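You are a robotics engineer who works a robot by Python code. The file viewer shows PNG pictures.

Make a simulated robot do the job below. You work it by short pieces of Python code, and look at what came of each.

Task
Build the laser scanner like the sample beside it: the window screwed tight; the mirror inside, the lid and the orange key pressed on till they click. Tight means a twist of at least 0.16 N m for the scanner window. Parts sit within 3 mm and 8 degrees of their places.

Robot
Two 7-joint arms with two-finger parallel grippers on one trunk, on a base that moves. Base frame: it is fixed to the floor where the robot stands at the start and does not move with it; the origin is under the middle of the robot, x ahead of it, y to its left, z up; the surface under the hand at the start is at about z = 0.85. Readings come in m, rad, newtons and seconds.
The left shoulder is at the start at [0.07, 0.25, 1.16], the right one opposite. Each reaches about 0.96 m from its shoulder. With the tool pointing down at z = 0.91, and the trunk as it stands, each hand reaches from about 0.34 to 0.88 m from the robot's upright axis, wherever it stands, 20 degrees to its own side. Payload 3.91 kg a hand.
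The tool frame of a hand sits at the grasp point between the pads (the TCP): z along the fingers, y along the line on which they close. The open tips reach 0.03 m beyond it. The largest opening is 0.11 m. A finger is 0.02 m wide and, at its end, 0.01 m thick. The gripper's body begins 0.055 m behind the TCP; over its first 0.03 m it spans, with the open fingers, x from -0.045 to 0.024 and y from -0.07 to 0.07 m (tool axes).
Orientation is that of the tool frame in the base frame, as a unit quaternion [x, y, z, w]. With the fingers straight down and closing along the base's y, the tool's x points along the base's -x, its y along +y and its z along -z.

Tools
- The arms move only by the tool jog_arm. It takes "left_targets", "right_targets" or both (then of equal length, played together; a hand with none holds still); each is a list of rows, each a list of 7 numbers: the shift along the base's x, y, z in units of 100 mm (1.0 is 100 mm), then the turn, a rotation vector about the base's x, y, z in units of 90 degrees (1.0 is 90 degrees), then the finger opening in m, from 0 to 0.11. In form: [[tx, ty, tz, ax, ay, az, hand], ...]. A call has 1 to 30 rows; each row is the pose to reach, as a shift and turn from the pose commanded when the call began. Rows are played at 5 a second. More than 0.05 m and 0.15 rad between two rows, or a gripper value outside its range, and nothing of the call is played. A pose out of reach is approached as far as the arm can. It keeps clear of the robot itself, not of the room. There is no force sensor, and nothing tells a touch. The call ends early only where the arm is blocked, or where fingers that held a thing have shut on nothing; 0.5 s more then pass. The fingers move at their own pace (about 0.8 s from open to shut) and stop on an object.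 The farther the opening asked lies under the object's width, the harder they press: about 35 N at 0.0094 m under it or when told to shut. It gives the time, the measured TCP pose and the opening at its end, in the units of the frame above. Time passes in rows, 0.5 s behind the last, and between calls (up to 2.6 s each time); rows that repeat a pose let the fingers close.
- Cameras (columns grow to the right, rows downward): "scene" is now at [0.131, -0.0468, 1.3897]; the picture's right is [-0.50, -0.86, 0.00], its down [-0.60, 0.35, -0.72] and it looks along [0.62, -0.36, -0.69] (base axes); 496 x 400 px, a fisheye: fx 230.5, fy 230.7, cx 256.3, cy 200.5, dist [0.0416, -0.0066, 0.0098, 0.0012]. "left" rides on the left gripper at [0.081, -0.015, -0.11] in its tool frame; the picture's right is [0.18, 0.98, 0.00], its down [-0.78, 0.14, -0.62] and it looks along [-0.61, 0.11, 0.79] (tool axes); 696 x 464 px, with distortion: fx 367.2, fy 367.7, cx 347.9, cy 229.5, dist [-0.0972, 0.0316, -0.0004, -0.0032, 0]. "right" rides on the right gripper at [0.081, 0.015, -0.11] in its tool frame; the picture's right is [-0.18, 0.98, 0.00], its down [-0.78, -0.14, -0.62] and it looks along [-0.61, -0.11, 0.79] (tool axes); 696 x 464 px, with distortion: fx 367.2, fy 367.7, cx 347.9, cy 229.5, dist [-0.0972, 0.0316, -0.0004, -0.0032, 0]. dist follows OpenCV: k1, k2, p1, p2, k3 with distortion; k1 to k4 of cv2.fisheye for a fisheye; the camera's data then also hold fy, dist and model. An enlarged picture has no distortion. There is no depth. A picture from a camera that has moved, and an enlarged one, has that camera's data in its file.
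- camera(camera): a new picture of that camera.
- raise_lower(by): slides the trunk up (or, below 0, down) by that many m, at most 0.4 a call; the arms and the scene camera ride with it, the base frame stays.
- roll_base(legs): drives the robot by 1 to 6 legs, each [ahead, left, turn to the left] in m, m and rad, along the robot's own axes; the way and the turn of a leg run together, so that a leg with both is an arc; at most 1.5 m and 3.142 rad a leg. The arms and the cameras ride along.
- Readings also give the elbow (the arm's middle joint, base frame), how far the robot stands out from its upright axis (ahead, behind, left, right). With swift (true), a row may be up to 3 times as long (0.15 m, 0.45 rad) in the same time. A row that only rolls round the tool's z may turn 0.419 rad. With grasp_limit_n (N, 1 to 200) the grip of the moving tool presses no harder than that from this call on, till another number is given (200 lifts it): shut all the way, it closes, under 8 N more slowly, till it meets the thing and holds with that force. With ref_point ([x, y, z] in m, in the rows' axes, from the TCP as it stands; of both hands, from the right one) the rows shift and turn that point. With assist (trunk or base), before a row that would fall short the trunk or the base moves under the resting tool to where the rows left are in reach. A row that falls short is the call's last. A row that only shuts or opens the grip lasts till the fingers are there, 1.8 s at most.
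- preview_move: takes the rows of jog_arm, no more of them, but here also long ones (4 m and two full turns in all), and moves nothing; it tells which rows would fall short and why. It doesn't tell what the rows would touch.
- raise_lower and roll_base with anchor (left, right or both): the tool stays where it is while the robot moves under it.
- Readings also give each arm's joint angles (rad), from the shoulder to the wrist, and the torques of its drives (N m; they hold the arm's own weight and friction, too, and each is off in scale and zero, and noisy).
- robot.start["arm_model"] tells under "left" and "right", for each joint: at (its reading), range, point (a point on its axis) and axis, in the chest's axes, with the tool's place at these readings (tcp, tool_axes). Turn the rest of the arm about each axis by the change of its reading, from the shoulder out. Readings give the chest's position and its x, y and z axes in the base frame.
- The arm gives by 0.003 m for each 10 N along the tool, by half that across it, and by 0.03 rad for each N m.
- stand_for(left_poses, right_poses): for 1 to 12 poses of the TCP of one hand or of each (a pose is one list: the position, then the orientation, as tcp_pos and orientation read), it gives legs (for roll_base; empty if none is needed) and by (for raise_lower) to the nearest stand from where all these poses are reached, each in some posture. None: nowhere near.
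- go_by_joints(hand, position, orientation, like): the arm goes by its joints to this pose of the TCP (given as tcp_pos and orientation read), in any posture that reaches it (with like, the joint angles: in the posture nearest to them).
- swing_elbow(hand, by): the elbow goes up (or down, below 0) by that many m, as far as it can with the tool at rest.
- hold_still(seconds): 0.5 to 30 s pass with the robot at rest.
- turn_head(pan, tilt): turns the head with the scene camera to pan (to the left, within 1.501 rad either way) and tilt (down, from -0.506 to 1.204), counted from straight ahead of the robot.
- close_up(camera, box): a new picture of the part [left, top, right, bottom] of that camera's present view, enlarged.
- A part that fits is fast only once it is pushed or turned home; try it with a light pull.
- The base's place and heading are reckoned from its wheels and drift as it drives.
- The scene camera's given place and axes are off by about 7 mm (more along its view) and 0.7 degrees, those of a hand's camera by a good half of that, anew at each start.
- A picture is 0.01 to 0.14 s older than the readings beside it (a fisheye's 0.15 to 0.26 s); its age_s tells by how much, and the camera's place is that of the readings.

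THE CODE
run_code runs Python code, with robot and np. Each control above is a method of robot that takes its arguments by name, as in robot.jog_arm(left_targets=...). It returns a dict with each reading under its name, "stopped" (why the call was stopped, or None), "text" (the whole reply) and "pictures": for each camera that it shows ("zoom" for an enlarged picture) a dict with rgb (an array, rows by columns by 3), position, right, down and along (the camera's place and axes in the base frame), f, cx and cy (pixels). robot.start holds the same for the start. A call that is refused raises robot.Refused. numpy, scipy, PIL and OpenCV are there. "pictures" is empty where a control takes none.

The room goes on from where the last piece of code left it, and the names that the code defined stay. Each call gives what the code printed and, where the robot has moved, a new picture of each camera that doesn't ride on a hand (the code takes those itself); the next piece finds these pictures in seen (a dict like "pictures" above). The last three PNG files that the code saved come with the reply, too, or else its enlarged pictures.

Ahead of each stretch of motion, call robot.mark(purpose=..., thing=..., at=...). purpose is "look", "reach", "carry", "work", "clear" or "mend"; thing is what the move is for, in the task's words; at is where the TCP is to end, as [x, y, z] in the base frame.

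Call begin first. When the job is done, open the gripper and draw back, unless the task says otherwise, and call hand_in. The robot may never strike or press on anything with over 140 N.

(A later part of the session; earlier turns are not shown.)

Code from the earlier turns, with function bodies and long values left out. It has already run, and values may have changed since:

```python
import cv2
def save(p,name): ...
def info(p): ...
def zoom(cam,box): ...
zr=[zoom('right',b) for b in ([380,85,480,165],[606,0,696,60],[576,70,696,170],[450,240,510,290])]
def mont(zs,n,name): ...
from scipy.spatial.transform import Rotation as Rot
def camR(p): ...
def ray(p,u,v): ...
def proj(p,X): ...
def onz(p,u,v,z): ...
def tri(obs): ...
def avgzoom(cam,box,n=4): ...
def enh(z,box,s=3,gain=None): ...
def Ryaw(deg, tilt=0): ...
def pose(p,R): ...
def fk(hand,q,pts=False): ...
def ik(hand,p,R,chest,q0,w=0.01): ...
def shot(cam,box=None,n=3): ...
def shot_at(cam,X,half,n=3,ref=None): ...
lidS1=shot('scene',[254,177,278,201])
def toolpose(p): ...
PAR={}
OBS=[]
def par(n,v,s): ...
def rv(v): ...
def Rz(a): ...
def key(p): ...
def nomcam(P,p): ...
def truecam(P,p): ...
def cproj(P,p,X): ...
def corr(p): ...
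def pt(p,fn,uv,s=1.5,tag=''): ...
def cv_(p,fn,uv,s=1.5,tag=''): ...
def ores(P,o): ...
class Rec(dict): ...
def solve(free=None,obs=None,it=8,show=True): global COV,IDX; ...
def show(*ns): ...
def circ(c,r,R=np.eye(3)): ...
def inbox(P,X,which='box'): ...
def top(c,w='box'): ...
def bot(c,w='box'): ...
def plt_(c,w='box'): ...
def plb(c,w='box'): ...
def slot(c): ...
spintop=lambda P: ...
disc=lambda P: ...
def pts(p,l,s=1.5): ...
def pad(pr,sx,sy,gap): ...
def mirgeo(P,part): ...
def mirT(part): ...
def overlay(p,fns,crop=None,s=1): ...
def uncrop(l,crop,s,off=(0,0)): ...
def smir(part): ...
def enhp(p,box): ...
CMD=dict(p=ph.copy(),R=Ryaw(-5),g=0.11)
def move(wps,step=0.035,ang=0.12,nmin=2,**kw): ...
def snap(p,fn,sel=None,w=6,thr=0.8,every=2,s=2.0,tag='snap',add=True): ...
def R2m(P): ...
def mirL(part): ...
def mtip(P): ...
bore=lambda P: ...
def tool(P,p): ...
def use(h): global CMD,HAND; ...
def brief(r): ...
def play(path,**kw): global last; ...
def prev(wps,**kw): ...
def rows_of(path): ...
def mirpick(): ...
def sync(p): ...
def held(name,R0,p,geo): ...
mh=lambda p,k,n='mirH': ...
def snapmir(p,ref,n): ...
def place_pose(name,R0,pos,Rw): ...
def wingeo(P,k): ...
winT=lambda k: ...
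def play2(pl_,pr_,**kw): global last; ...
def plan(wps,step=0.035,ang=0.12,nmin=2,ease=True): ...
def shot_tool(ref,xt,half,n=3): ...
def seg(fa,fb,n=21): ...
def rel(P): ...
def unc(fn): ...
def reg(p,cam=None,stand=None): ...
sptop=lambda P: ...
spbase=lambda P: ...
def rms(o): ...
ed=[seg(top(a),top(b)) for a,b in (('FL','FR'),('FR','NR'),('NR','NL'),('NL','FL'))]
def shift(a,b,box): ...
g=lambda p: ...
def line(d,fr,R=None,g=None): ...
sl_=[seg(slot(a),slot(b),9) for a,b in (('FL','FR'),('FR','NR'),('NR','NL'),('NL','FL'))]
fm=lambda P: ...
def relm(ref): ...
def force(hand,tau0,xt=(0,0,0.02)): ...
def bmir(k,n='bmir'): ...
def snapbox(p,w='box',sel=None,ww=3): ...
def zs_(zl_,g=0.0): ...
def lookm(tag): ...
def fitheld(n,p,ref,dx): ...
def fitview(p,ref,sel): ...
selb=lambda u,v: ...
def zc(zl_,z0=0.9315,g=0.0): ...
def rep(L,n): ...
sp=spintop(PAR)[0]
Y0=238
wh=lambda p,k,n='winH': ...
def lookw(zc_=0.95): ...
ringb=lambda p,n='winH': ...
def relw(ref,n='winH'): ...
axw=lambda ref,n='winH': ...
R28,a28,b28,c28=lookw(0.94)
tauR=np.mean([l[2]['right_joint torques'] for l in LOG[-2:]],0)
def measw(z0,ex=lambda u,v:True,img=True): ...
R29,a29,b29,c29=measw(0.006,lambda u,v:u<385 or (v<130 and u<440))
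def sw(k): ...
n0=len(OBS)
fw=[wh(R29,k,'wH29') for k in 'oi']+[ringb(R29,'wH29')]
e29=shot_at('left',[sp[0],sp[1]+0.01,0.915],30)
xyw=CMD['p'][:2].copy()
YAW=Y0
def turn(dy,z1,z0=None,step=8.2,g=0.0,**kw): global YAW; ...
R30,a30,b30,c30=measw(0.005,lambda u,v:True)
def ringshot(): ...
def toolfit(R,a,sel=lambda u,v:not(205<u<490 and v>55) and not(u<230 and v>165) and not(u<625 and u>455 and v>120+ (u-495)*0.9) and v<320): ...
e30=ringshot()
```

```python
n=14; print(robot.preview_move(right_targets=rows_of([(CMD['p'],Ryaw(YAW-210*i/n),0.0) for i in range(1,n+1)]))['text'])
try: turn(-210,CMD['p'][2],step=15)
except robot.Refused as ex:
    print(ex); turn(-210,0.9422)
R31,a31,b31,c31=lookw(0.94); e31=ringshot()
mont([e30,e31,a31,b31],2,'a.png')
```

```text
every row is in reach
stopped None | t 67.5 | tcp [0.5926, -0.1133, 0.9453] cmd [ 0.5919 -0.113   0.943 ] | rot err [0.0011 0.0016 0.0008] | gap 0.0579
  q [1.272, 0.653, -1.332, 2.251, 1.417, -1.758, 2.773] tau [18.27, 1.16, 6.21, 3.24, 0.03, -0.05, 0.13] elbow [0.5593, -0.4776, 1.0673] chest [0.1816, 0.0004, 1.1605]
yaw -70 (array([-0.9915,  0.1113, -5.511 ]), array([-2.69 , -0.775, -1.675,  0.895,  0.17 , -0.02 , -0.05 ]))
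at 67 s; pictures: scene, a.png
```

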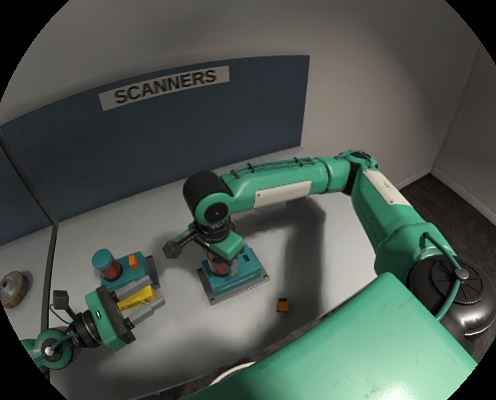

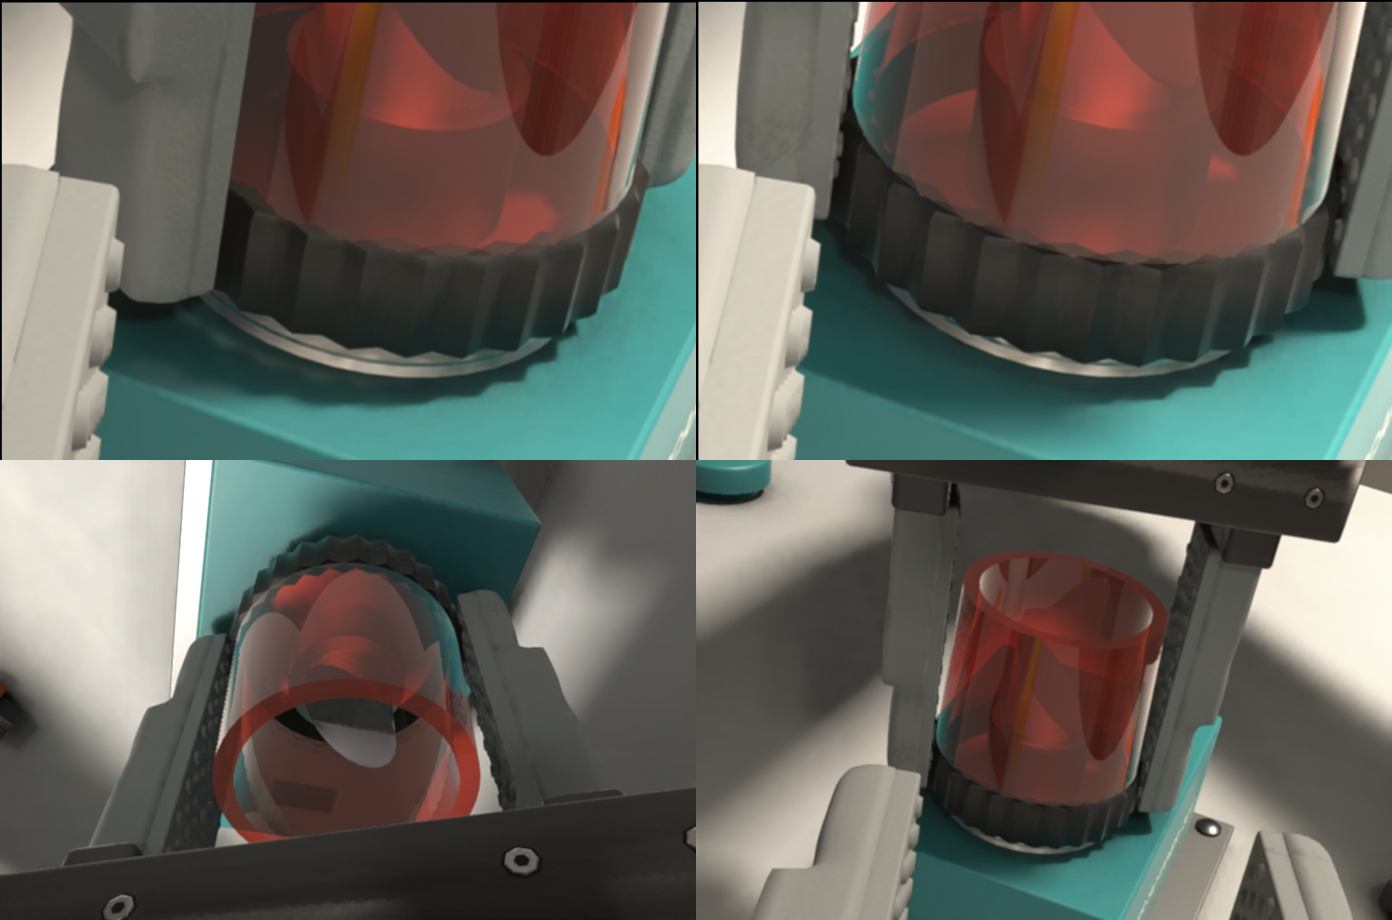

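```python
def winz(b,z0,ex=lambda u,v:True):
    b=dict(b); b.update({k:b28[k] for k in ('position','right','down','along')}); reg(b)
    sh=shift(b28,b,[485,340,550,400])-[b['cx']-b28['cx'],b['cy']-b28['cy']]; b['cx']+=sh[0]; b['cy']+=sh[1]
    par('wz',[0,0,z0],[.0005,.0001,.005]); fo=lambda P: inbox(P,wingeo(P,'o')+[0,P['spin'][0],0]+P['wz']); n0=len(OBS)
    for ww in (6,3):
        del OBS[n0:]; ct=cproj(PAR,b,fo(PAR)).mean(0); k=len(snap(b,fo,lambda u,v:ex(u,v) and v<ct[1]+0.2*(u-ct[0]),w=ww,every=1,thr=1.2,s=1)); solve(free=['wz'],obs=OBS[n0:],show=False)
    e=rms(OBS[-1]); del OBS[n0:]; print('window z',k,PAR['wz']*1000,round(e,2)); return PAR['wz'][2]
winz(b29,.0065,lambda u,v:u<440); winz(b30,.006,lambda u,v:300<u<440); wz=winz(b31,.005)
def regrip(z_,y1,lim=20):
    global YAW
    p=np.r_[xyw,z_]; n=int(np.ceil((y1-YAW)/23))
    play([(p,Ryaw(YAW),0.072)]+[(p,Ryaw(YAW+(y1-YAW)*i/n),0.072) for i in range(1,n+1)]); YAW=y1
    play([(p,Ryaw(YAW),0.0)],grasp_limit_n=lim)
```

```text
window z 27 [0.2444 0.0009 6.9309] 0.2
window z 18 [0.272  0.0025 6.3545] 0.14
window z 36 [0.1674 0.0014 5.2241] 0.31
at 67 s; pictures: none, as the robot has not moved
```

```python
regrip(0.9446,250)
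R32,a32,b32,c32=lookw(0.94); winz(b32,.005,lambda u,v:u<420)
def stroke(dy,dz,step=20):
    global YAW
    p=CMD['p']+[0,0,dz]; n=int(np.ceil((abs(dy)-8)/step))
    play([(p,Ryaw(YAW-8),0.0)]+[(p,Ryaw(YAW-8+(dy+8)*i/n),0.0) for i in range(1,n+1)]); YAW+=dy; print('yaw',YAW,force('right',tauR))
stroke(-320,-0.0018)
R33,a33,b33,c33=lookw(0.94); e33=ringshot(); winz(b33,.0035)
mont([a32,a33,e33,b33],2,'a.png')
```

```text
stopped None | t 70.8 | tcp [0.5927, -0.1129, 0.9437] cmd [ 0.5919 -0.113   0.9446] | rot err [0.0021 0.0039 0.0037] | gap 0.072
  q [1.47, 0.672, -1.538, 2.251, 1.489, -1.595, -2.791] tau [20.9, 0.77, 7.94, 2.23, -0.08, -0.13, 0.07] elbow [0.5695, -0.4817, 1.1276] chest [0.1818, 0.0001, 1.159]
stopped None | t 72.2 | tcp [0.5927, -0.1129, 0.944] cmd [ 0.5919 -0.113   0.9446] | rot err [0.0049 0.0034 0.0037] | gap 0.0575
  q [1.468, 0.675, -1.536, 2.253, 1.489, -1.593, -2.794] tau [20.22, 0.23, 6.66, 2.5, 0.32, 0.05, 0.13] elbow [0.5703, -0.4848, 1.1283] chest [0.1819, -0.0001, 1.1591]
window z 24 [0.1357 0.0009 5.2687] 0.18
stopped None | t 76.0 | tcp [0.5924, -0.1133, 0.9435] cmd [ 0.5919 -0.113   0.9428] | rot err [0.0034 0.0049 0.0019] | gap 0.0575
  q [1.265, 0.653, -1.328, 2.25, 1.415, -1.761, 2.772] tau [19.06, 1.52, 6.59, 2.89, 0.09, -0.06, 0.16] elbow [0.5614, -0.4779, 1.0659] chest [0.1811, 0.0025, 1.1605]
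yaw -70 (array([-1.2001, -0.023 , -3.8503]), array([-1.9  , -0.415, -1.295,  0.545,  0.23 , -0.03 , -0.02 ]))
window z 37 [ 0.2345 -0.0055  3.4485] 0.23
at 76 s; pictures: scene, a.png
```

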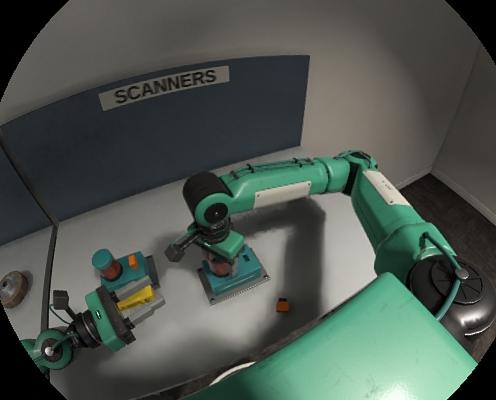

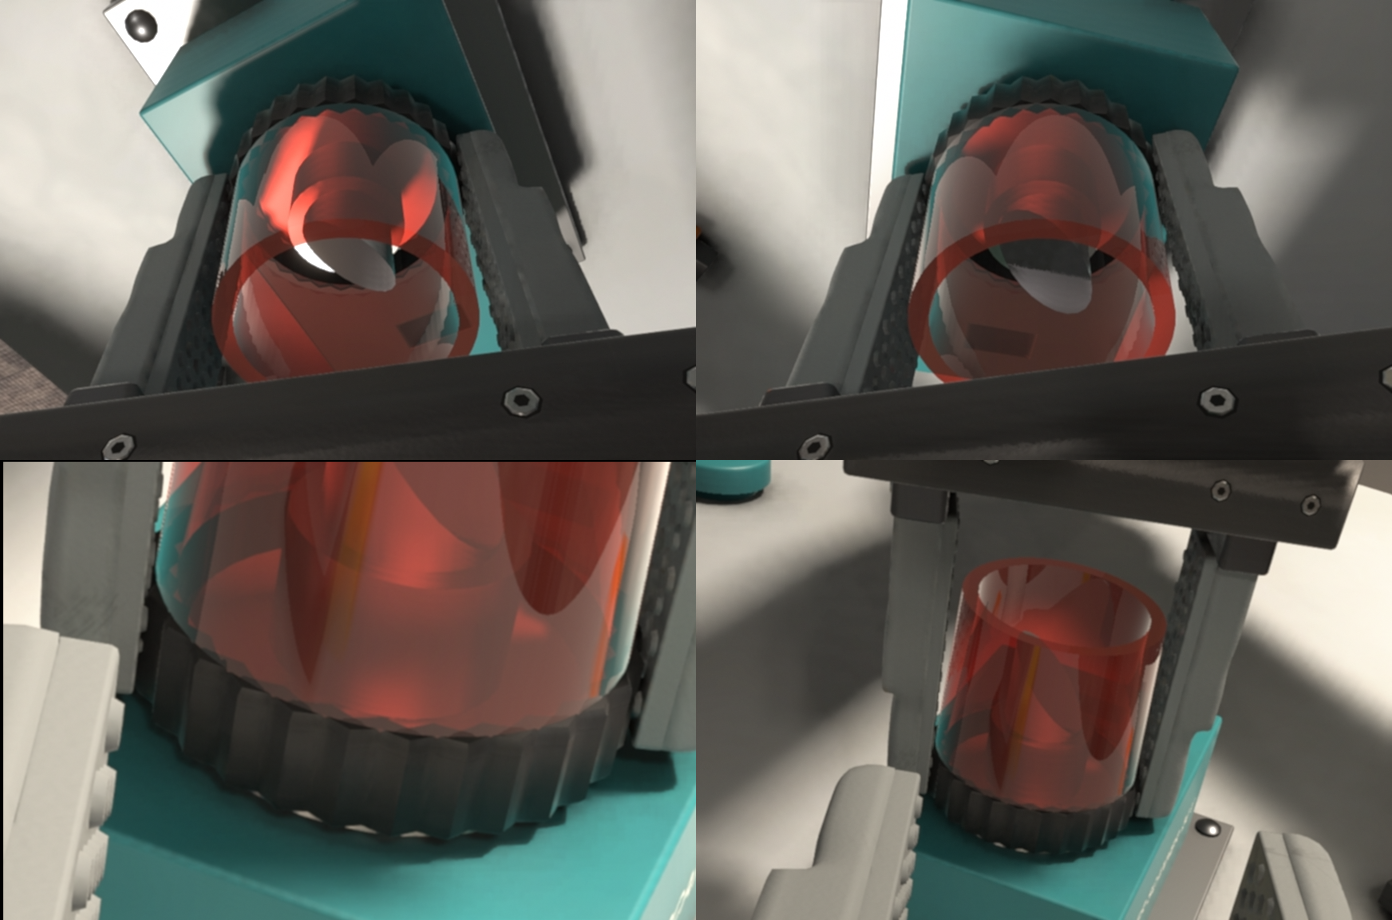

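```python
regrip(0.9430,250)
R34,a34,b34,c34=lookw(0.94); winz(b34,.0035,lambda u,v:u<420)
stroke(-320,-0.0016)
R35,a35,b35,c35=lookw(0.94); e35=ringshot(); winz(b35,.0017)
mont([a34,a35,e35,b35],2,'a.png')
```

```text
stopped None | t 79.7 | tcp [0.5912, -0.1134, 0.9417] cmd [ 0.5919 -0.113   0.943 ] | rot err [0.0021 0.0039 0.0064] | gap 0.0727
  q [1.466, 0.674, -1.541, 2.253, 1.485, -1.592, -2.796] tau [20.45, 1.12, 7.61, 2.32, 0.0, -0.07, 0.18] elbow [0.5694, -0.4846, 1.1287] chest [0.1818, 0.0005, 1.1602]
stopped None | t 81.0 | tcp [0.5918, -0.1152, 0.9429] cmd [ 0.5919 -0.113   0.943 ] | rot err [ 0.0049  0.0034 -0.0019] | gap 0.0574
  q [1.464, 0.677, -1.538, 2.253, 1.485, -1.59, -2.793] tau [19.98, 1.79, 7.75, 3.04, 0.27, 0.06, 0.08] elbow [0.5695, -0.4839, 1.1259] chest [0.1821, 0.0004, 1.1603]
window z 24 [ 0.0772 -0.0006  3.5386] 0.24
stopped None | t 84.8 | tcp [0.5926, -0.114, 0.9398] cmd [ 0.5919 -0.113   0.9414] | rot err [-0.0021  0.0039 -0.0037] | gap 0.0574
  q [1.26, 0.651, -1.326, 2.25, 1.41, -1.765, 2.777] tau [19.76, 1.15, 7.77, 4.45, 0.34, 0.01, 0.28] elbow [0.5634, -0.4789, 1.0661] chest [0.1823, 0.0003, 1.1607]
yaw -70 (array([-2.5279,  0.332 ,  0.0994]), array([-1.2  , -0.785, -0.115,  2.105,  0.48 ,  0.04 ,  0.1  ]))
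window z 37 [ 0.1562 -0.0009  1.7161] 0.3
at 85 s; pictures: scene, a.png
```

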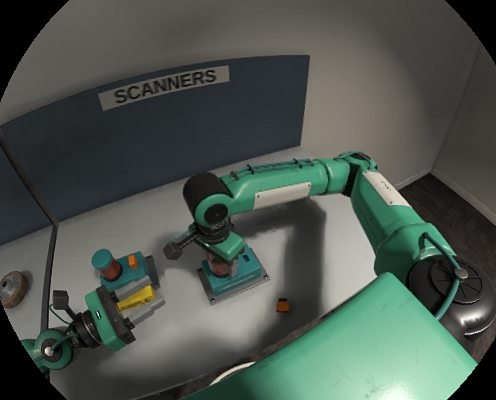

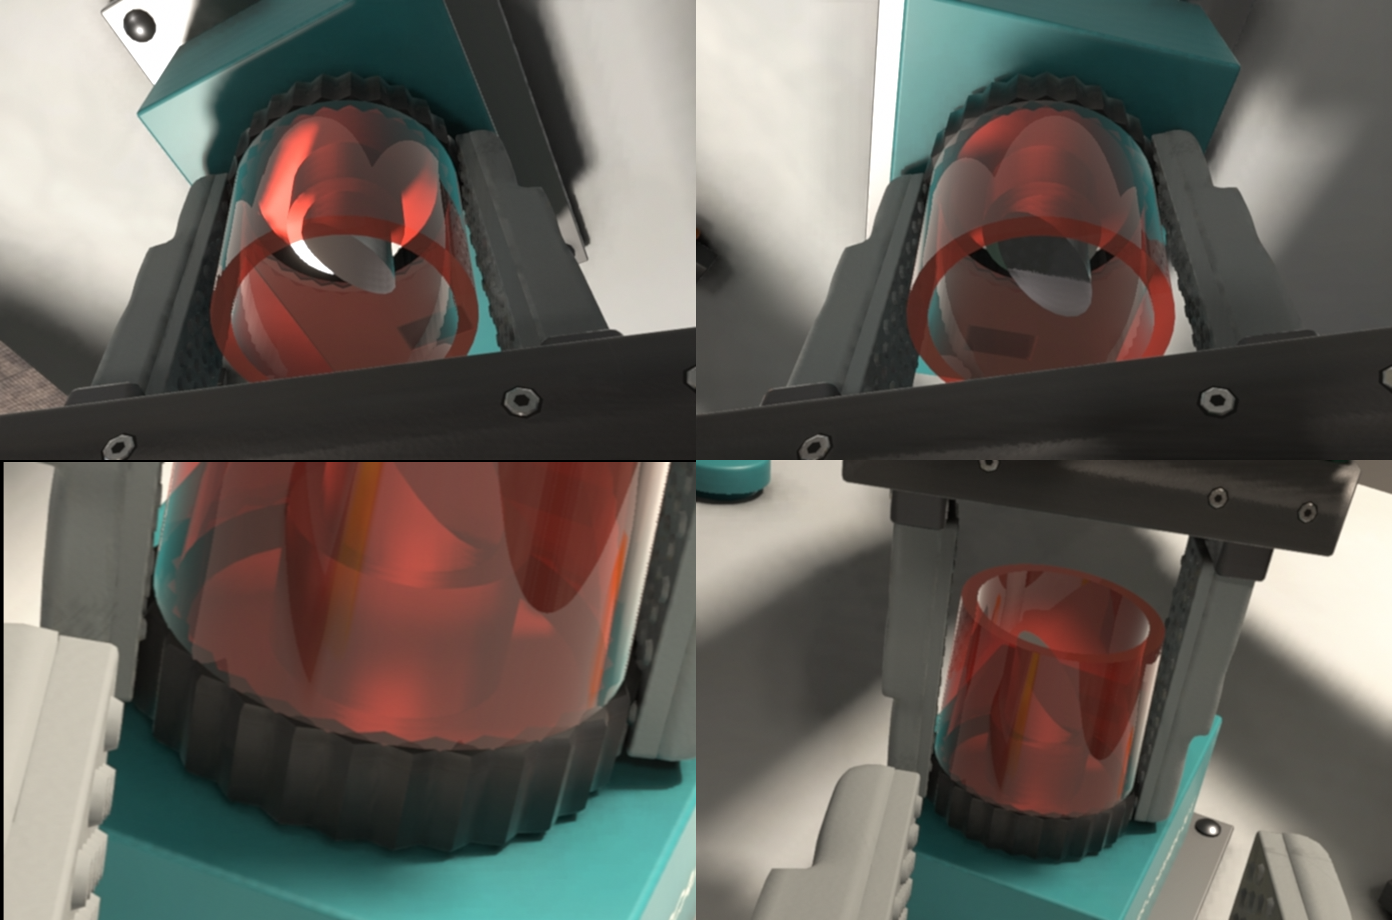

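```python
regrip(0.9410,200)
R36=reg(shot('right')); k36=shot_tool(R36,[0.022,0,0.025],60)
stroke(-135,-0.0006,step=16)
R37,a37,b37,c37=lookw(0.94); k37=shot_tool(R37,[0.022,0,0.025],60); winz(b37,.001,lambda u,v:u<420)
mont([k36,k37],2,'a.png'); print(shift(k36,k37,[180,120,520,230]))
```

```text
stopped None | t 88.1 | tcp [0.5912, -0.1137, 0.9404] cmd [ 0.5919 -0.113   0.941 ] | rot err [0.0016 0.0023 0.0089] | gap 0.0722
  q [1.428, 0.67, -1.508, 2.25, 1.466, -1.618, -1.927] tau [20.94, 1.75, 7.74, 2.66, -0.1, -0.24, 0.24] elbow [0.5717, -0.4841, 1.1132] chest [0.1817, 0.0002, 1.1605]
stopped None | t 89.5 | tcp [0.5918, -0.1141, 0.9412] cmd [ 0.5919 -0.113   0.941 ] | rot err [ 0.0053 -0.0072  0.0006] | gap 0.0573
  q [1.428, 0.674, -1.506, 2.257, 1.461, -1.618, -1.92] tau [20.38, -0.14, 6.99, 3.29, 0.04, 0.3, 0.27] elbow [0.5698, -0.485, 1.1145] chest [0.1817, 0.0001, 1.1606]
stopped None | t 91.8 | tcp [0.592, -0.1129, 0.9402] cmd [ 0.5919 -0.113   0.9404] | rot err [-0.0072  0.0001  0.016 ] | gap 0.0575
  q [1.358, 0.661, -1.435, 2.251, 1.44, -1.686, 0.415] tau [20.2, 2.28, 7.41, 2.84, 0.4, -0.32, 0.69] elbow [0.567, -0.4801, 1.0926] chest [0.1823, 0.0007, 1.1604]
yaw 65 (array([-2.5371, -1.4047, -0.0564]), array([-0.76 ,  0.345, -0.475,  0.495,  0.54 , -0.29 ,  0.51 ]))
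window z 24 [0.0782 0.0002 1.0469] 0.2
[-0.3145  9.5974]
at 92 s; pictures: scene, a.png
```

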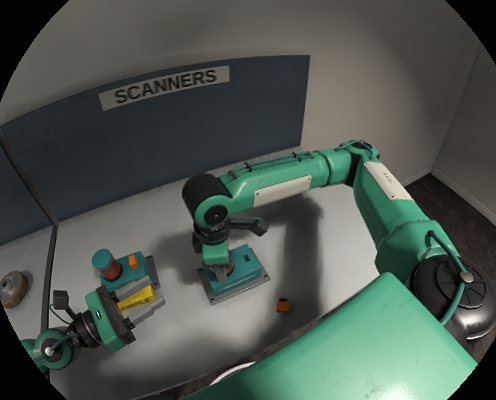

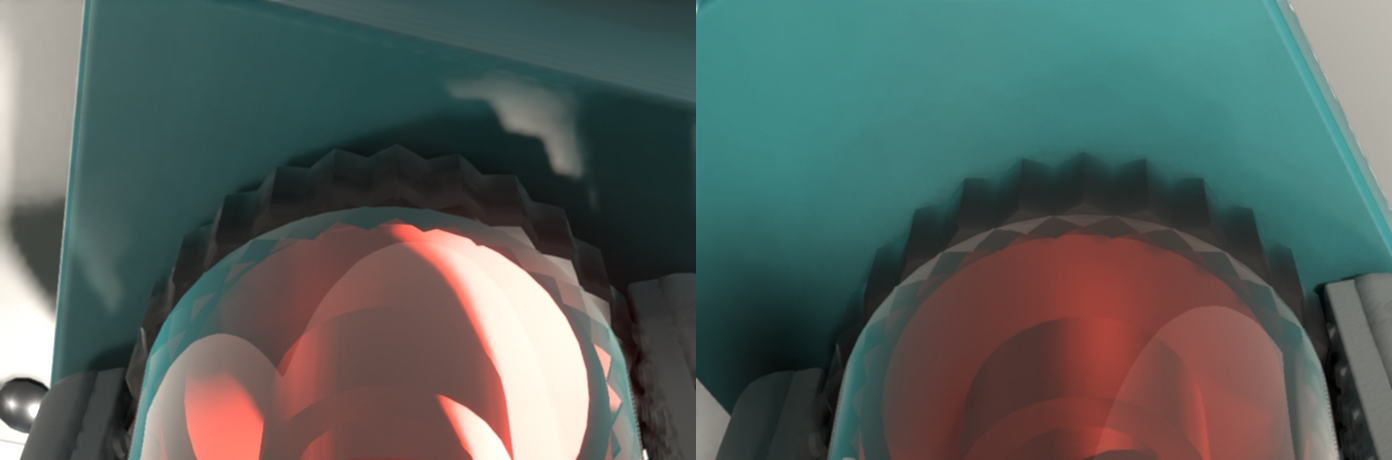

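```python
e37=ringshot()
play([(CMD['p'],Ryaw(YAW-4),0.0),(CMD['p'],Ryaw(YAW-8),0.0)]); YAW-=8; print(force('right',tauR))
R38,a38,b38,c38=lookw(0.94); k38=shot_tool(R38,[0.022,0,0.025],60); e38=ringshot(); wz=winz(b38,.001,lambda u,v:u<420)
print('ring shift',shift(e37,e38,[220,270,500,400]))
mont([k37,k38,e37,e38],2,'a.png')
```

```text
stopped None | t 92.6 | tcp [0.5918, -0.113, 0.9402] cmd [ 0.5919 -0.113   0.9404] | rot err [-0.0062 -0.0011  0.0174] | gap 0.0578
  q [1.351, 0.661, -1.428, 2.251, 1.435, -1.689, 0.555] tau [19.99, 1.23, 6.45, 2.62, 0.32, 0.07, 0.67] elbow [0.5657, -0.4832, 1.093] chest [0.182, 0.0007, 1.1605]
(array([-2.1528,  0.4967, -2.5892]), array([-0.97 , -0.705, -1.435,  0.275,  0.46 ,  0.1  ,  0.49 ]))
window z 24 [0.1611 0.0017 1.0369] 0.21
ring shift [-1.4437 -1.1104]
at 93 s; pictures: scene, a.png
```

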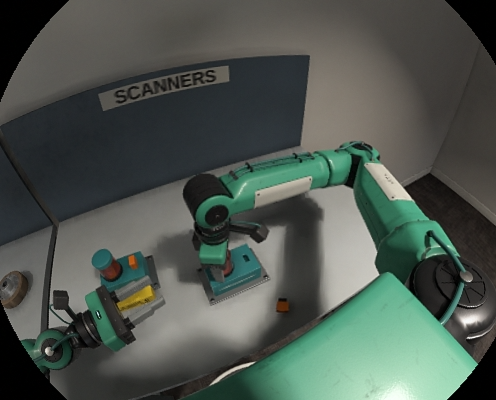

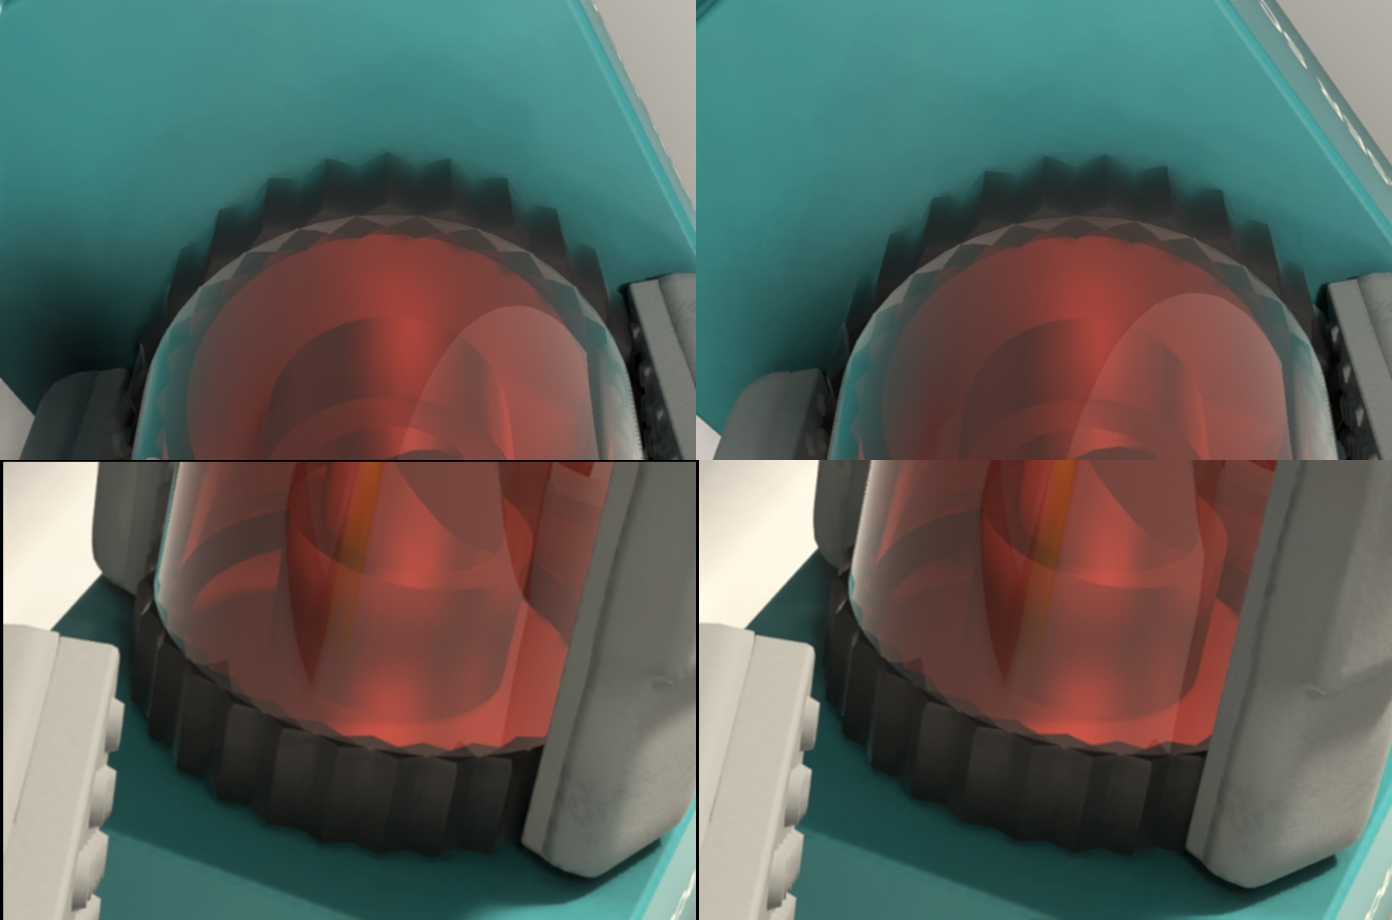

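```python
par('lid',[0.832,-0.389],.01); par('liddim',[0.0272,0.012,0.007,0.0215],[.002,.002,.004,.002])  # r, cap height, plug height, plug radius
def lidgeo(P,k):
    r,h,hp,rp=P['liddim']
    return {'t':lambda:circ([0,0,hp+h-0.0007],r-0.0004),'l':lambda:circ([0,0,hp],r),'p':lambda:circ([0,0,0],rp)}[k]()
lidT=lambda k:(lambda P: lidgeo(P,k)+[P['lid'][0],P['lid'][1],P['table'][0]])
lidL=shot_at('left',[0.832,-0.389,0.862],20); reg(lidL); PAR[lidL['key']][:]=PAR[b28['key']]; bL=shot_at('left',sp,70)
lf=[lidT(k) for k in 'tlp']
mont([overlay(lidL,lf),overlay(zr[3],lf),overlay(lidS1,lf,[170,170,330,330],3),lidL],2,'a.png')
```

```text
at 93 s; pictures: a.png
```

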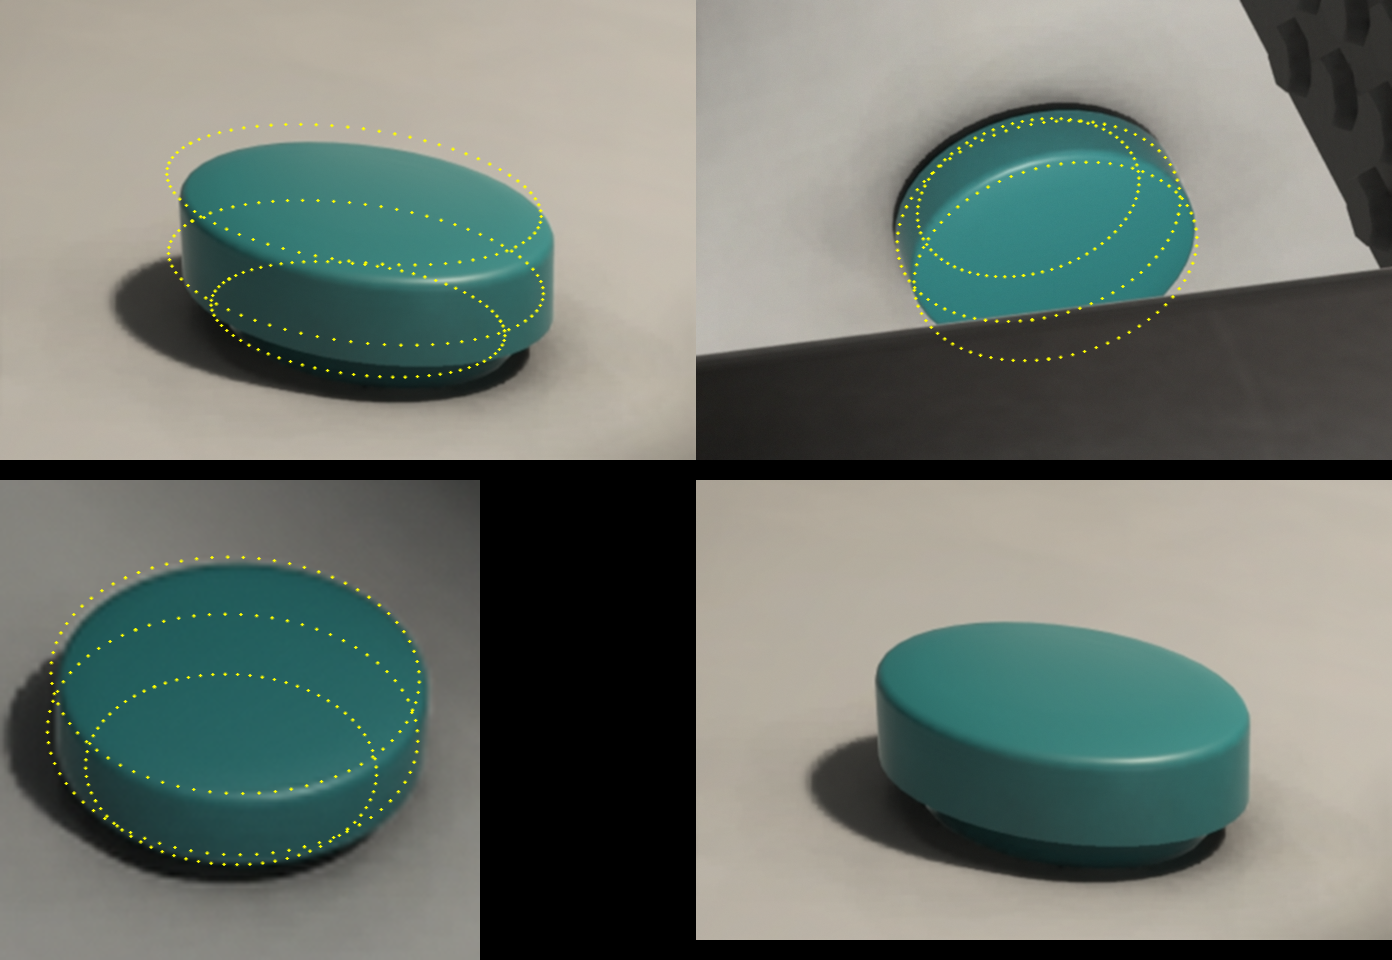

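```python
o=np.array([696,480])
cv_(lidL,lidT('t'),np.array([(877,670),(900,643),(950,627),(1010,622),(1100,630),(1180,655),(1235,692),(1249,718)])-o,2)
cv_(lidL,lidT('l'),np.array([(880,752),(900,786),(960,819),(1040,841),(1120,847),(1200,838),(1240,816)])-o,2)
cv_(lidL,lidT('p'),np.array([(945,822),(990,847),(1060,863),(1120,866),(1175,857)])-o,2)
cv_(zr[3],lidT('l'),np.array([(897,215),(930,157),(990,121),(1060,109),(1120,118),(1155,138)])-[696,0],2)
cv_(zr[3],lidT('t'),np.array([(1194,230),(1182,272),(915,295)])-[696,0],2)
cv_(lidS1,lidT('t'),uncrop([(58,680),(90,610),(160,573),(240,564),(330,580),(400,625),(428,690)],[170,170,330,330],3,(0,480)),1)
[snap(bL,e,lambda u,v:v>365 or (u>515 and v>230),w=4,every=1,thr=1.5) for e in ed]
solve(); show('lid','liddim','table')
lv=PAR['lid']; p0=CMD['p'].copy(); hovl=np.array([lv[0],lv[1],0.925]); YL=22
robot.mark(purpose='clear',thing='scanner window',at=[float(p0[0]),float(p0[1]),1.0])
play([(p0,CMD['R'],0.076)])
robot.mark(purpose='reach',thing='lid',at=[float(lv[0]),float(lv[1]),0.888])
W=[(np.r_[p0[:2],1.005],Ryaw(YAW),0.076),([0.65,-0.18,1.02],Ryaw(48),0.076),([0.80,-0.355,0.975],Ryaw(27),0.074),(hovl,Ryaw(YL),0.074)]
path=plan(W,step=0.034); print([p[0].round(3).tolist() for p in path[:6]]); play(path)
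R39=reg(shot('right')); lidR39=shot_at('right',[lv[0],lv[1],0.862],70,ref=R39)
mont([overlay(lidR39,lf),overlay(lidL,lf)],2,'a.png')
```

```text
res (173, 392) n_right_0.3524_-0.5425_1.3250 2.4
lid [ 0.8307 -0.3893] +- [0.0008 0.0008]
liddim [0.0272 0.0126 0.0056 0.0205] +- [0.0001 0.0002 0.0004 0.0008]
table [0.8498] +- [0.0008]
stopped None | t 93.2 | tcp [0.5915, -0.1136, 0.9395] cmd [ 0.5919 -0.113   0.9404] | rot err [-0.0072  0.0007  0.004 ] | gap 0.0759
  q [1.349, 0.661, -1.428, 2.251, 1.435, -1.689, 0.571] tau [20.3, 1.49, 7.61, 2.56, -0.08, -0.07, 0.2] elbow [0.5657, -0.4832, 1.093] chest [0.1818, 0.0008, 1.1604]
[[0.592, -0.113, 0.968], [0.592, -0.113, 0.995], [0.594, -0.116, 1.009], [0.616, -0.141, 1.016], [0.647, -0.176, 1.02], [0.673, -0.206, 1.019]]
stopped None | t 97.0 | tcp [0.8316, -0.3894, 0.924] cmd [ 0.8307 -0.3893  0.925 ] | rot err [-0.0063  0.0008  0.0045] | gap 0.0731
  q [1.347, 0.923, -1.344, 1.471, 1.426, -1.607, 0.14] tau [24.6, 3.86, 9.45, 2.8, -0.12, -0.21, 0.19] elbow [0.4992, -0.5613, 1.1088] chest [0.1807, -0.0004, 1.1596]
at 97 s; pictures: scene, a.png
```

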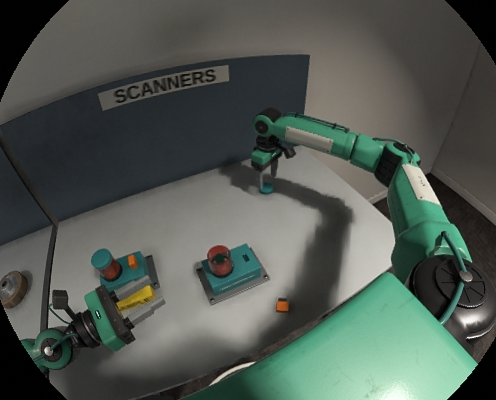

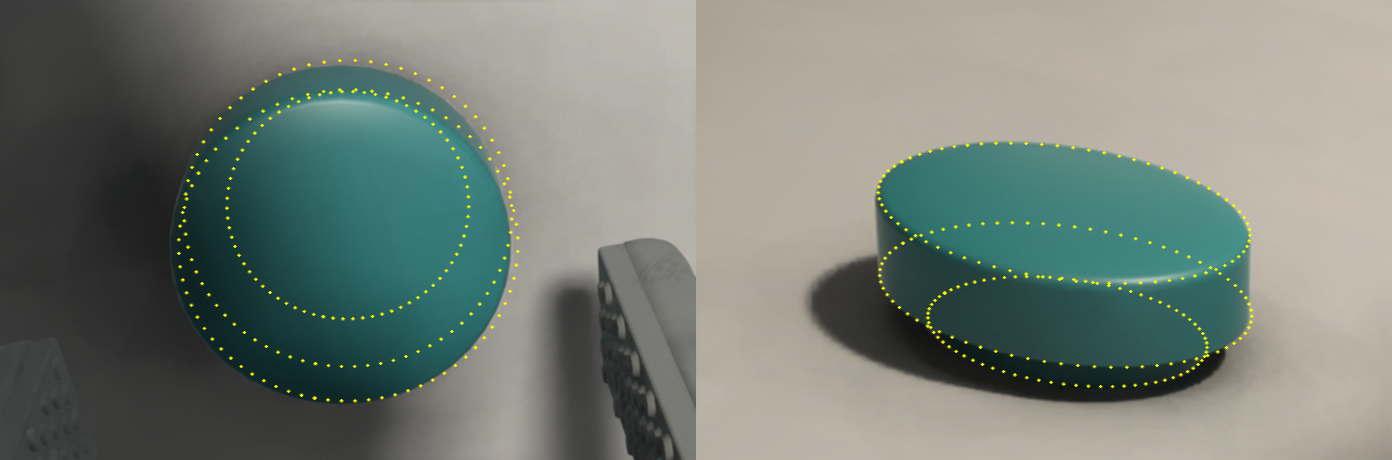

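```python
n0=len(OBS)
for ww in (10,3):
    del OBS[n0:]; print(len(snap(lidR39,lidT('l'),lambda u,v:v<140,w=ww)),len(snap(lidR39,lidT('t'),lambda u,v:v>240,w=ww))); solve(show=False)
show('lid','liddim','table'); sync(R39); lv=PAR['lid']
pl2=np.array([lv[0],lv[1],PAR['table'][0]+PAR['liddim'][2]+0.0312])
play(line(pl2-CMD['p'],[0.3,0.72,0.95,1],g=0.068))
play([(CMD['p'],CMD['R'],0.0)],grasp_limit_n=20)
R40=reg(shot('right')); PAR[R40['key']][:]=PAR[R39['key']]; t40,Rt40=tool(PAR,R40); RL0=Rt40.T
par('lidH',np.r_[Rt40.T@(np.r_[lv,PAR['table']]-CMD['p']),0,0,0],[.001,.0004,.0008,.008,.008,.001]); print(PAR['lidH'])
lh=lambda p,k,n='lidH': held(n,RL0,p,lambda P:lidgeo(P,k))
a40=shot_tool(R40,[0,0,0.025],85); b40=shot_at('left',pl2-[0,0,0.02],24)
mont([overlay(a40,[lh(R40,k) for k in 'tl']),b40],2,'a.png')
```

```text
9 18
11 20
lid [ 0.8309 -0.3895] +- [0.0007 0.0007]
liddim [0.0272 0.0126 0.0055 0.0206] +- [0.0001 0.0002 0.0004 0.0007]
table [0.8497] +- [0.0007]
sync [ 0.0002 -0.0011  0.0013]
stopped None | t 98.1 | tcp [0.8312, -0.388, 0.8847] cmd [ 0.8309 -0.3895  0.8865] | rot err [-0.0067  0.0028  0.0045] | gap 0.068
  q [1.306, 0.915, -1.382, 1.454, 1.408, -1.532, 0.136] tau [23.59, 3.34, 8.99, 2.95, -0.2, -0.04, 0.09] elbow [0.4989, -0.5538, 1.0994] chest [0.1807, -0.0005, 1.1601]
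stopped None | t 99.6 | tcp [0.8312, -0.3885, 0.8851] cmd [ 0.8309 -0.3895  0.8865] | rot err [-0.0027  0.0035  0.0045] | gap 0.0522
  q [1.306, 0.915, -1.381, 1.452, 1.412, -1.532, 0.133] tau [23.84, 4.85, 9.17, 3.13, -0.18, -0.17, 0.15] elbow [0.4977, -0.5549, 1.0962] chest [0.1807, -0.0004, 1.1601]
[-0.0002 -0.      0.0367  0.      0.      0.    ]
at 100 s; pictures: scene, a.png
```

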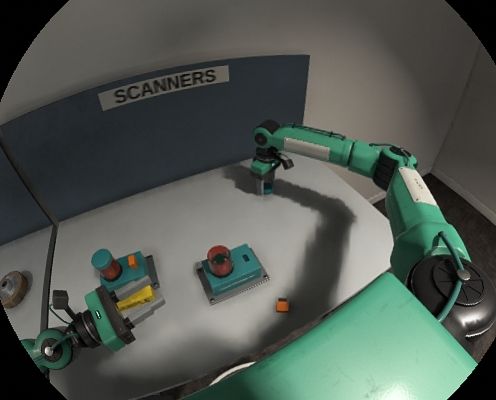

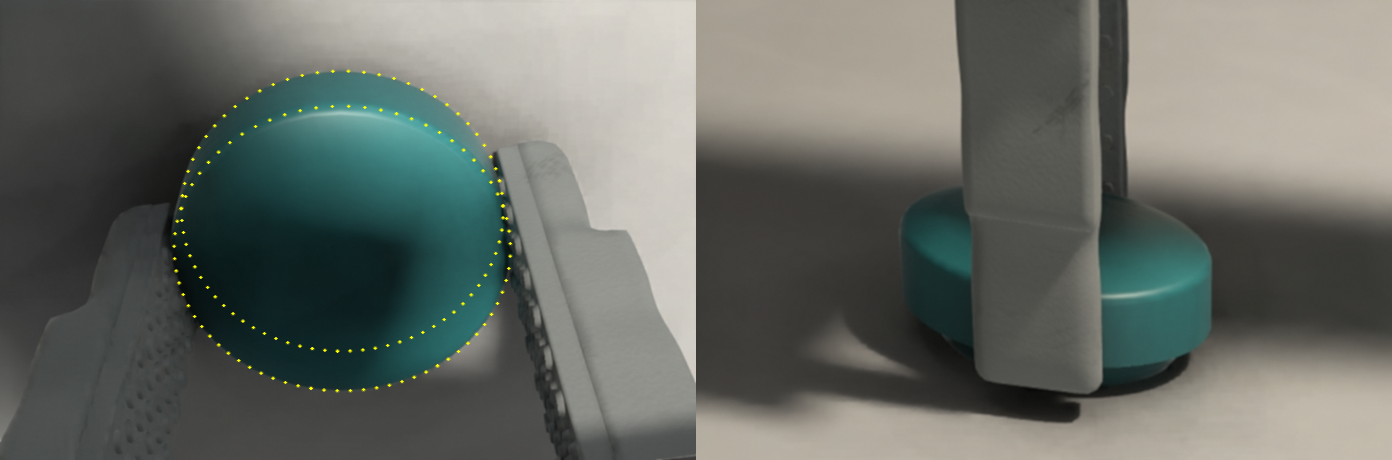

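```python
snap(a40,lh(R40,'l'),lambda u,v:v<140,w=3); snap(a40,lh(R40,'t'),lambda u,v:v>290,w=3)
CMD['R']=Rot.from_rotvec([-0.004,0.002,0.003])*CMD['R']
par('wfin',[0,0,wz],[.0002,.0002,.0004])
wtop=lambda P: inbox(P,np.array([0,P['spin'][0],P['windim'][1]])+P['wfin'])[0]
wfo=lambda k:(lambda P: inbox(P,wingeo(P,k)+[0,P['spin'][0],0]+P['wfin']))
wt=wtop(PAR); print(wt); YP=75
ptl,Rtl=place_pose('lidH',RL0,wt+[0,0,0.009],Rz(np.radians(YP-YL)))
robot.mark(purpose='carry',thing='lid',at=(ptl-[0,0,0.0145]).tolist())
W=[(CMD['p']+[-0.008,0.008,0.05],Ryaw(YL+3),0),([0.72,-0.26,1.015],Ryaw(50),0),([0.612,-0.137,1.028],Ryaw(72),0),(ptl,Rtl,0)]
path=plan(W,step=0.03); path.insert(-1,(0.15*path[-2][0]+0.85*path[-1][0],path[-1][1],0.0)); play(path)
def lookl():
    R=reg(shot('right')); a=shot_tool(R,[0.005,0,0.035],105); L=reg(shot('left')); b=shot_at('left',[sp[0],sp[1],0.94],70,ref=L); b2=shot_at('left',wt+[0,0,0.008],38,ref=L); S=shot('scene'); cc=reg(shot_at('scene',[sp[0],sp[1]-0.015,0.945],34,ref=S))
    if not PAR[L['key']].any(): PAR[L['key']][:]=PAR[b28['key']]
    return R,a,reg(b),reg(b2),cc
R41,a41,b41,bb41,c41=lookl()
fl=[lh(R41,k) for k in 'tlp']+[wfo('o'),wfo('i')]
mont([overlay(a41,fl+ed),overlay(bb41,fl),overlay(b41,fl+ed),overlay(c41,fl+ed)],2,'a.png')
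```

```text
[ 0.5917 -0.1132  0.9637]
stopped None | t 104.8 | tcp [0.5924, -0.1112, 1.0067] cmd [ 0.5917 -0.1132  1.0095] | rot err [ 0.0021  0.0043 -0.0069] | gap 0.0522
  q [1.464, 0.648, -1.337, 2.244, 1.616, -1.758, 0.279] tau [21.29, 1.62, 7.99, 1.68, -0.21, -0.09, 0.11] elbow [0.5787, -0.4751, 1.1286] chest [0.1825, 0.0012, 1.16]
at 105 s; pictures: scene, a.png
```

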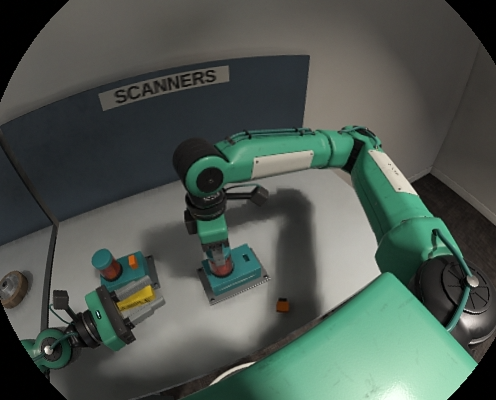

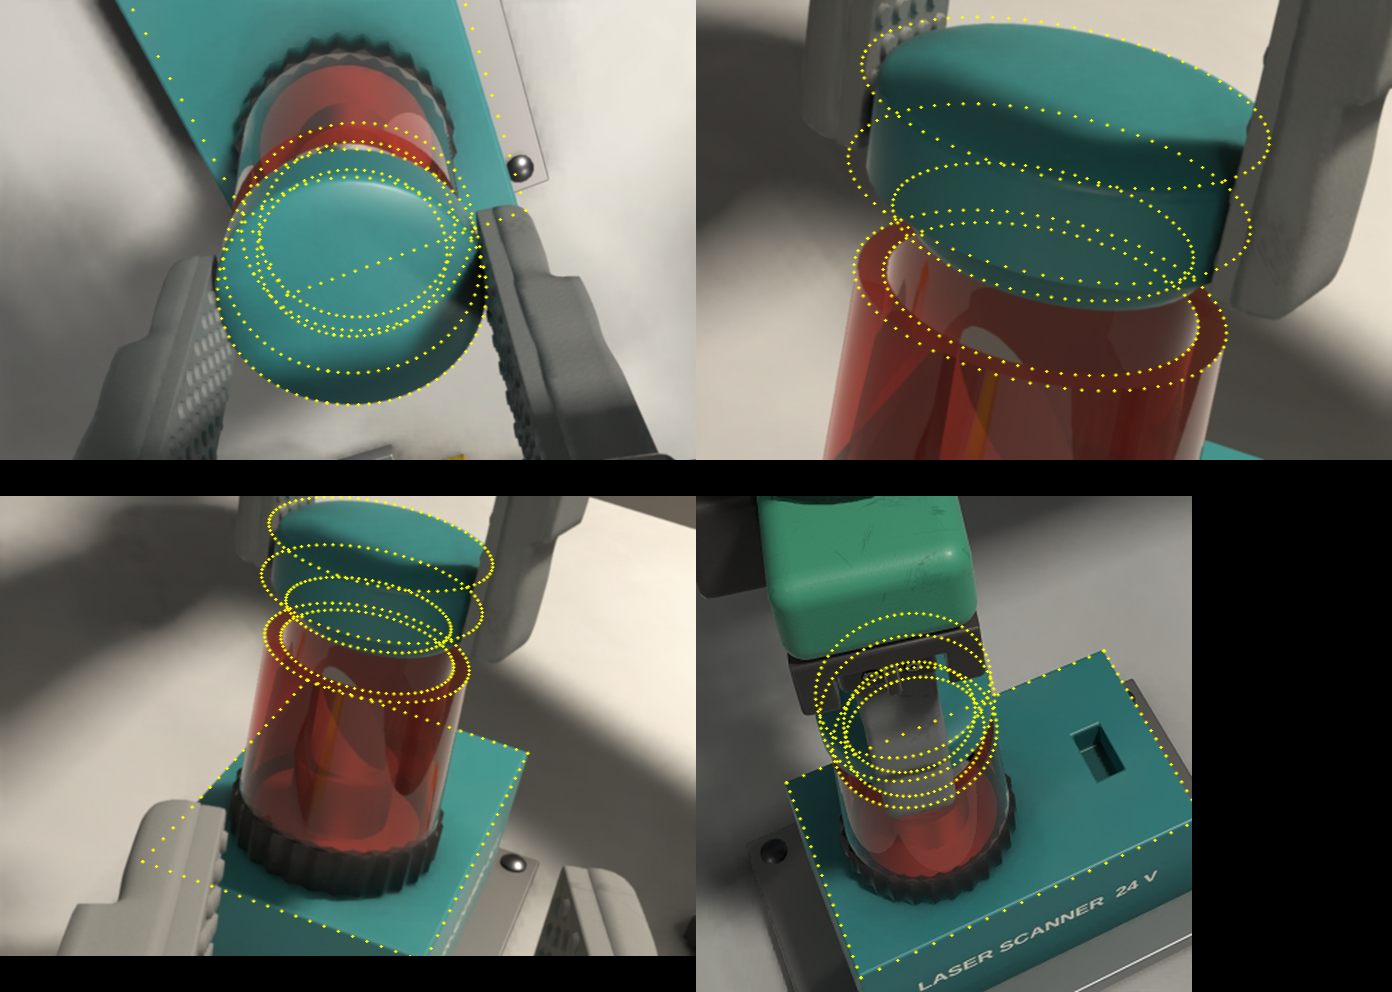

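```python
n0=len(OBS)
for ww in (12,3):
    del OBS[n0:]
    print(len(snap(bb41,wfo('o'),lambda u,v:u<185 or u>515,w=4,every=1)),len(snap(bb41,wfo('i'),lambda u,v:v>270+0.18*(u-190),w=4,every=1)),
      len(snap(bb41,lh(R41,'t'),lambda u,v:220<u<520 and v<60+0.2*(u-170),w=ww,every=1,thr=3)),
      [len(snap(a41,e,lambda u,v:v<190,w=ww,every=1,thr=2,s=3)) for e in (ed[0],ed[2])],len(snap(a41,wfo('o'),lambda u,v:v<165,w=min(ww,6),every=1)),
      [len(snap(b41,e,lambda u,v:u>460 or v>395,w=3,every=1,thr=1.5)) for e in ed],len(snap(a41,lh(R41,'l'),lambda u,v:v<200,w=3)),len(snap(a41,lh(R41,'t'),lambda u,v:v>330,w=3)))
    if ww==3: print(len(snap(bb41,lh(R41,'l'),lambda u,v:180<u<505 and v>160+0.18*(u-150),w=5,every=1,thr=0.4)),len(snap(bb41,lh(R41,'p'),lambda u,v:230<u<480 and v>215+0.18*(u-195),w=6,every=1,thr=2)))
    solve(show=False)
rell=lambda ref,n='lidH':(lambda P: held(n,RL0,ref,lambda P:[0,0,0])(P)[0]-wtop(P))
show('lidH','liddim','wfin'); print(unc(rell(R41)),tool(PAR,R41)[1]@rv(PAR['lidH'][3:])@RL0[:,2],tool(PAR,R41)[0])
mont([overlay(a41,fl+ed),overlay(bb41,fl)],2,'a.png')
```

```text
13 28 20 [8, 8] 13 [0, 6, 18, 9] 10 15
21 34 19 [6, 9] 16 [0, 6, 18, 10] 9 15
17 14
lidH [ 0.0001 -0.0002  0.037   0.0034  0.0041  0.    ] +- [0.0003 0.0001 0.0005 0.0044 0.0043 0.001 ]
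liddim [0.0271 0.0126 0.006  0.0204] +- [0.0001 0.0002 0.0003 0.0005]
wfin [ 0.0001 -0.      0.001 ] +- [0.0001 0.0002 0.0003]
(array([-0.0006,  0.0007,  0.0086]), array([0.0002, 0.0002, 0.0003])) [0.0054 0.0016 1.    ] [ 0.5916 -0.1125  1.0092]
at 105 s; pictures: a.png
```

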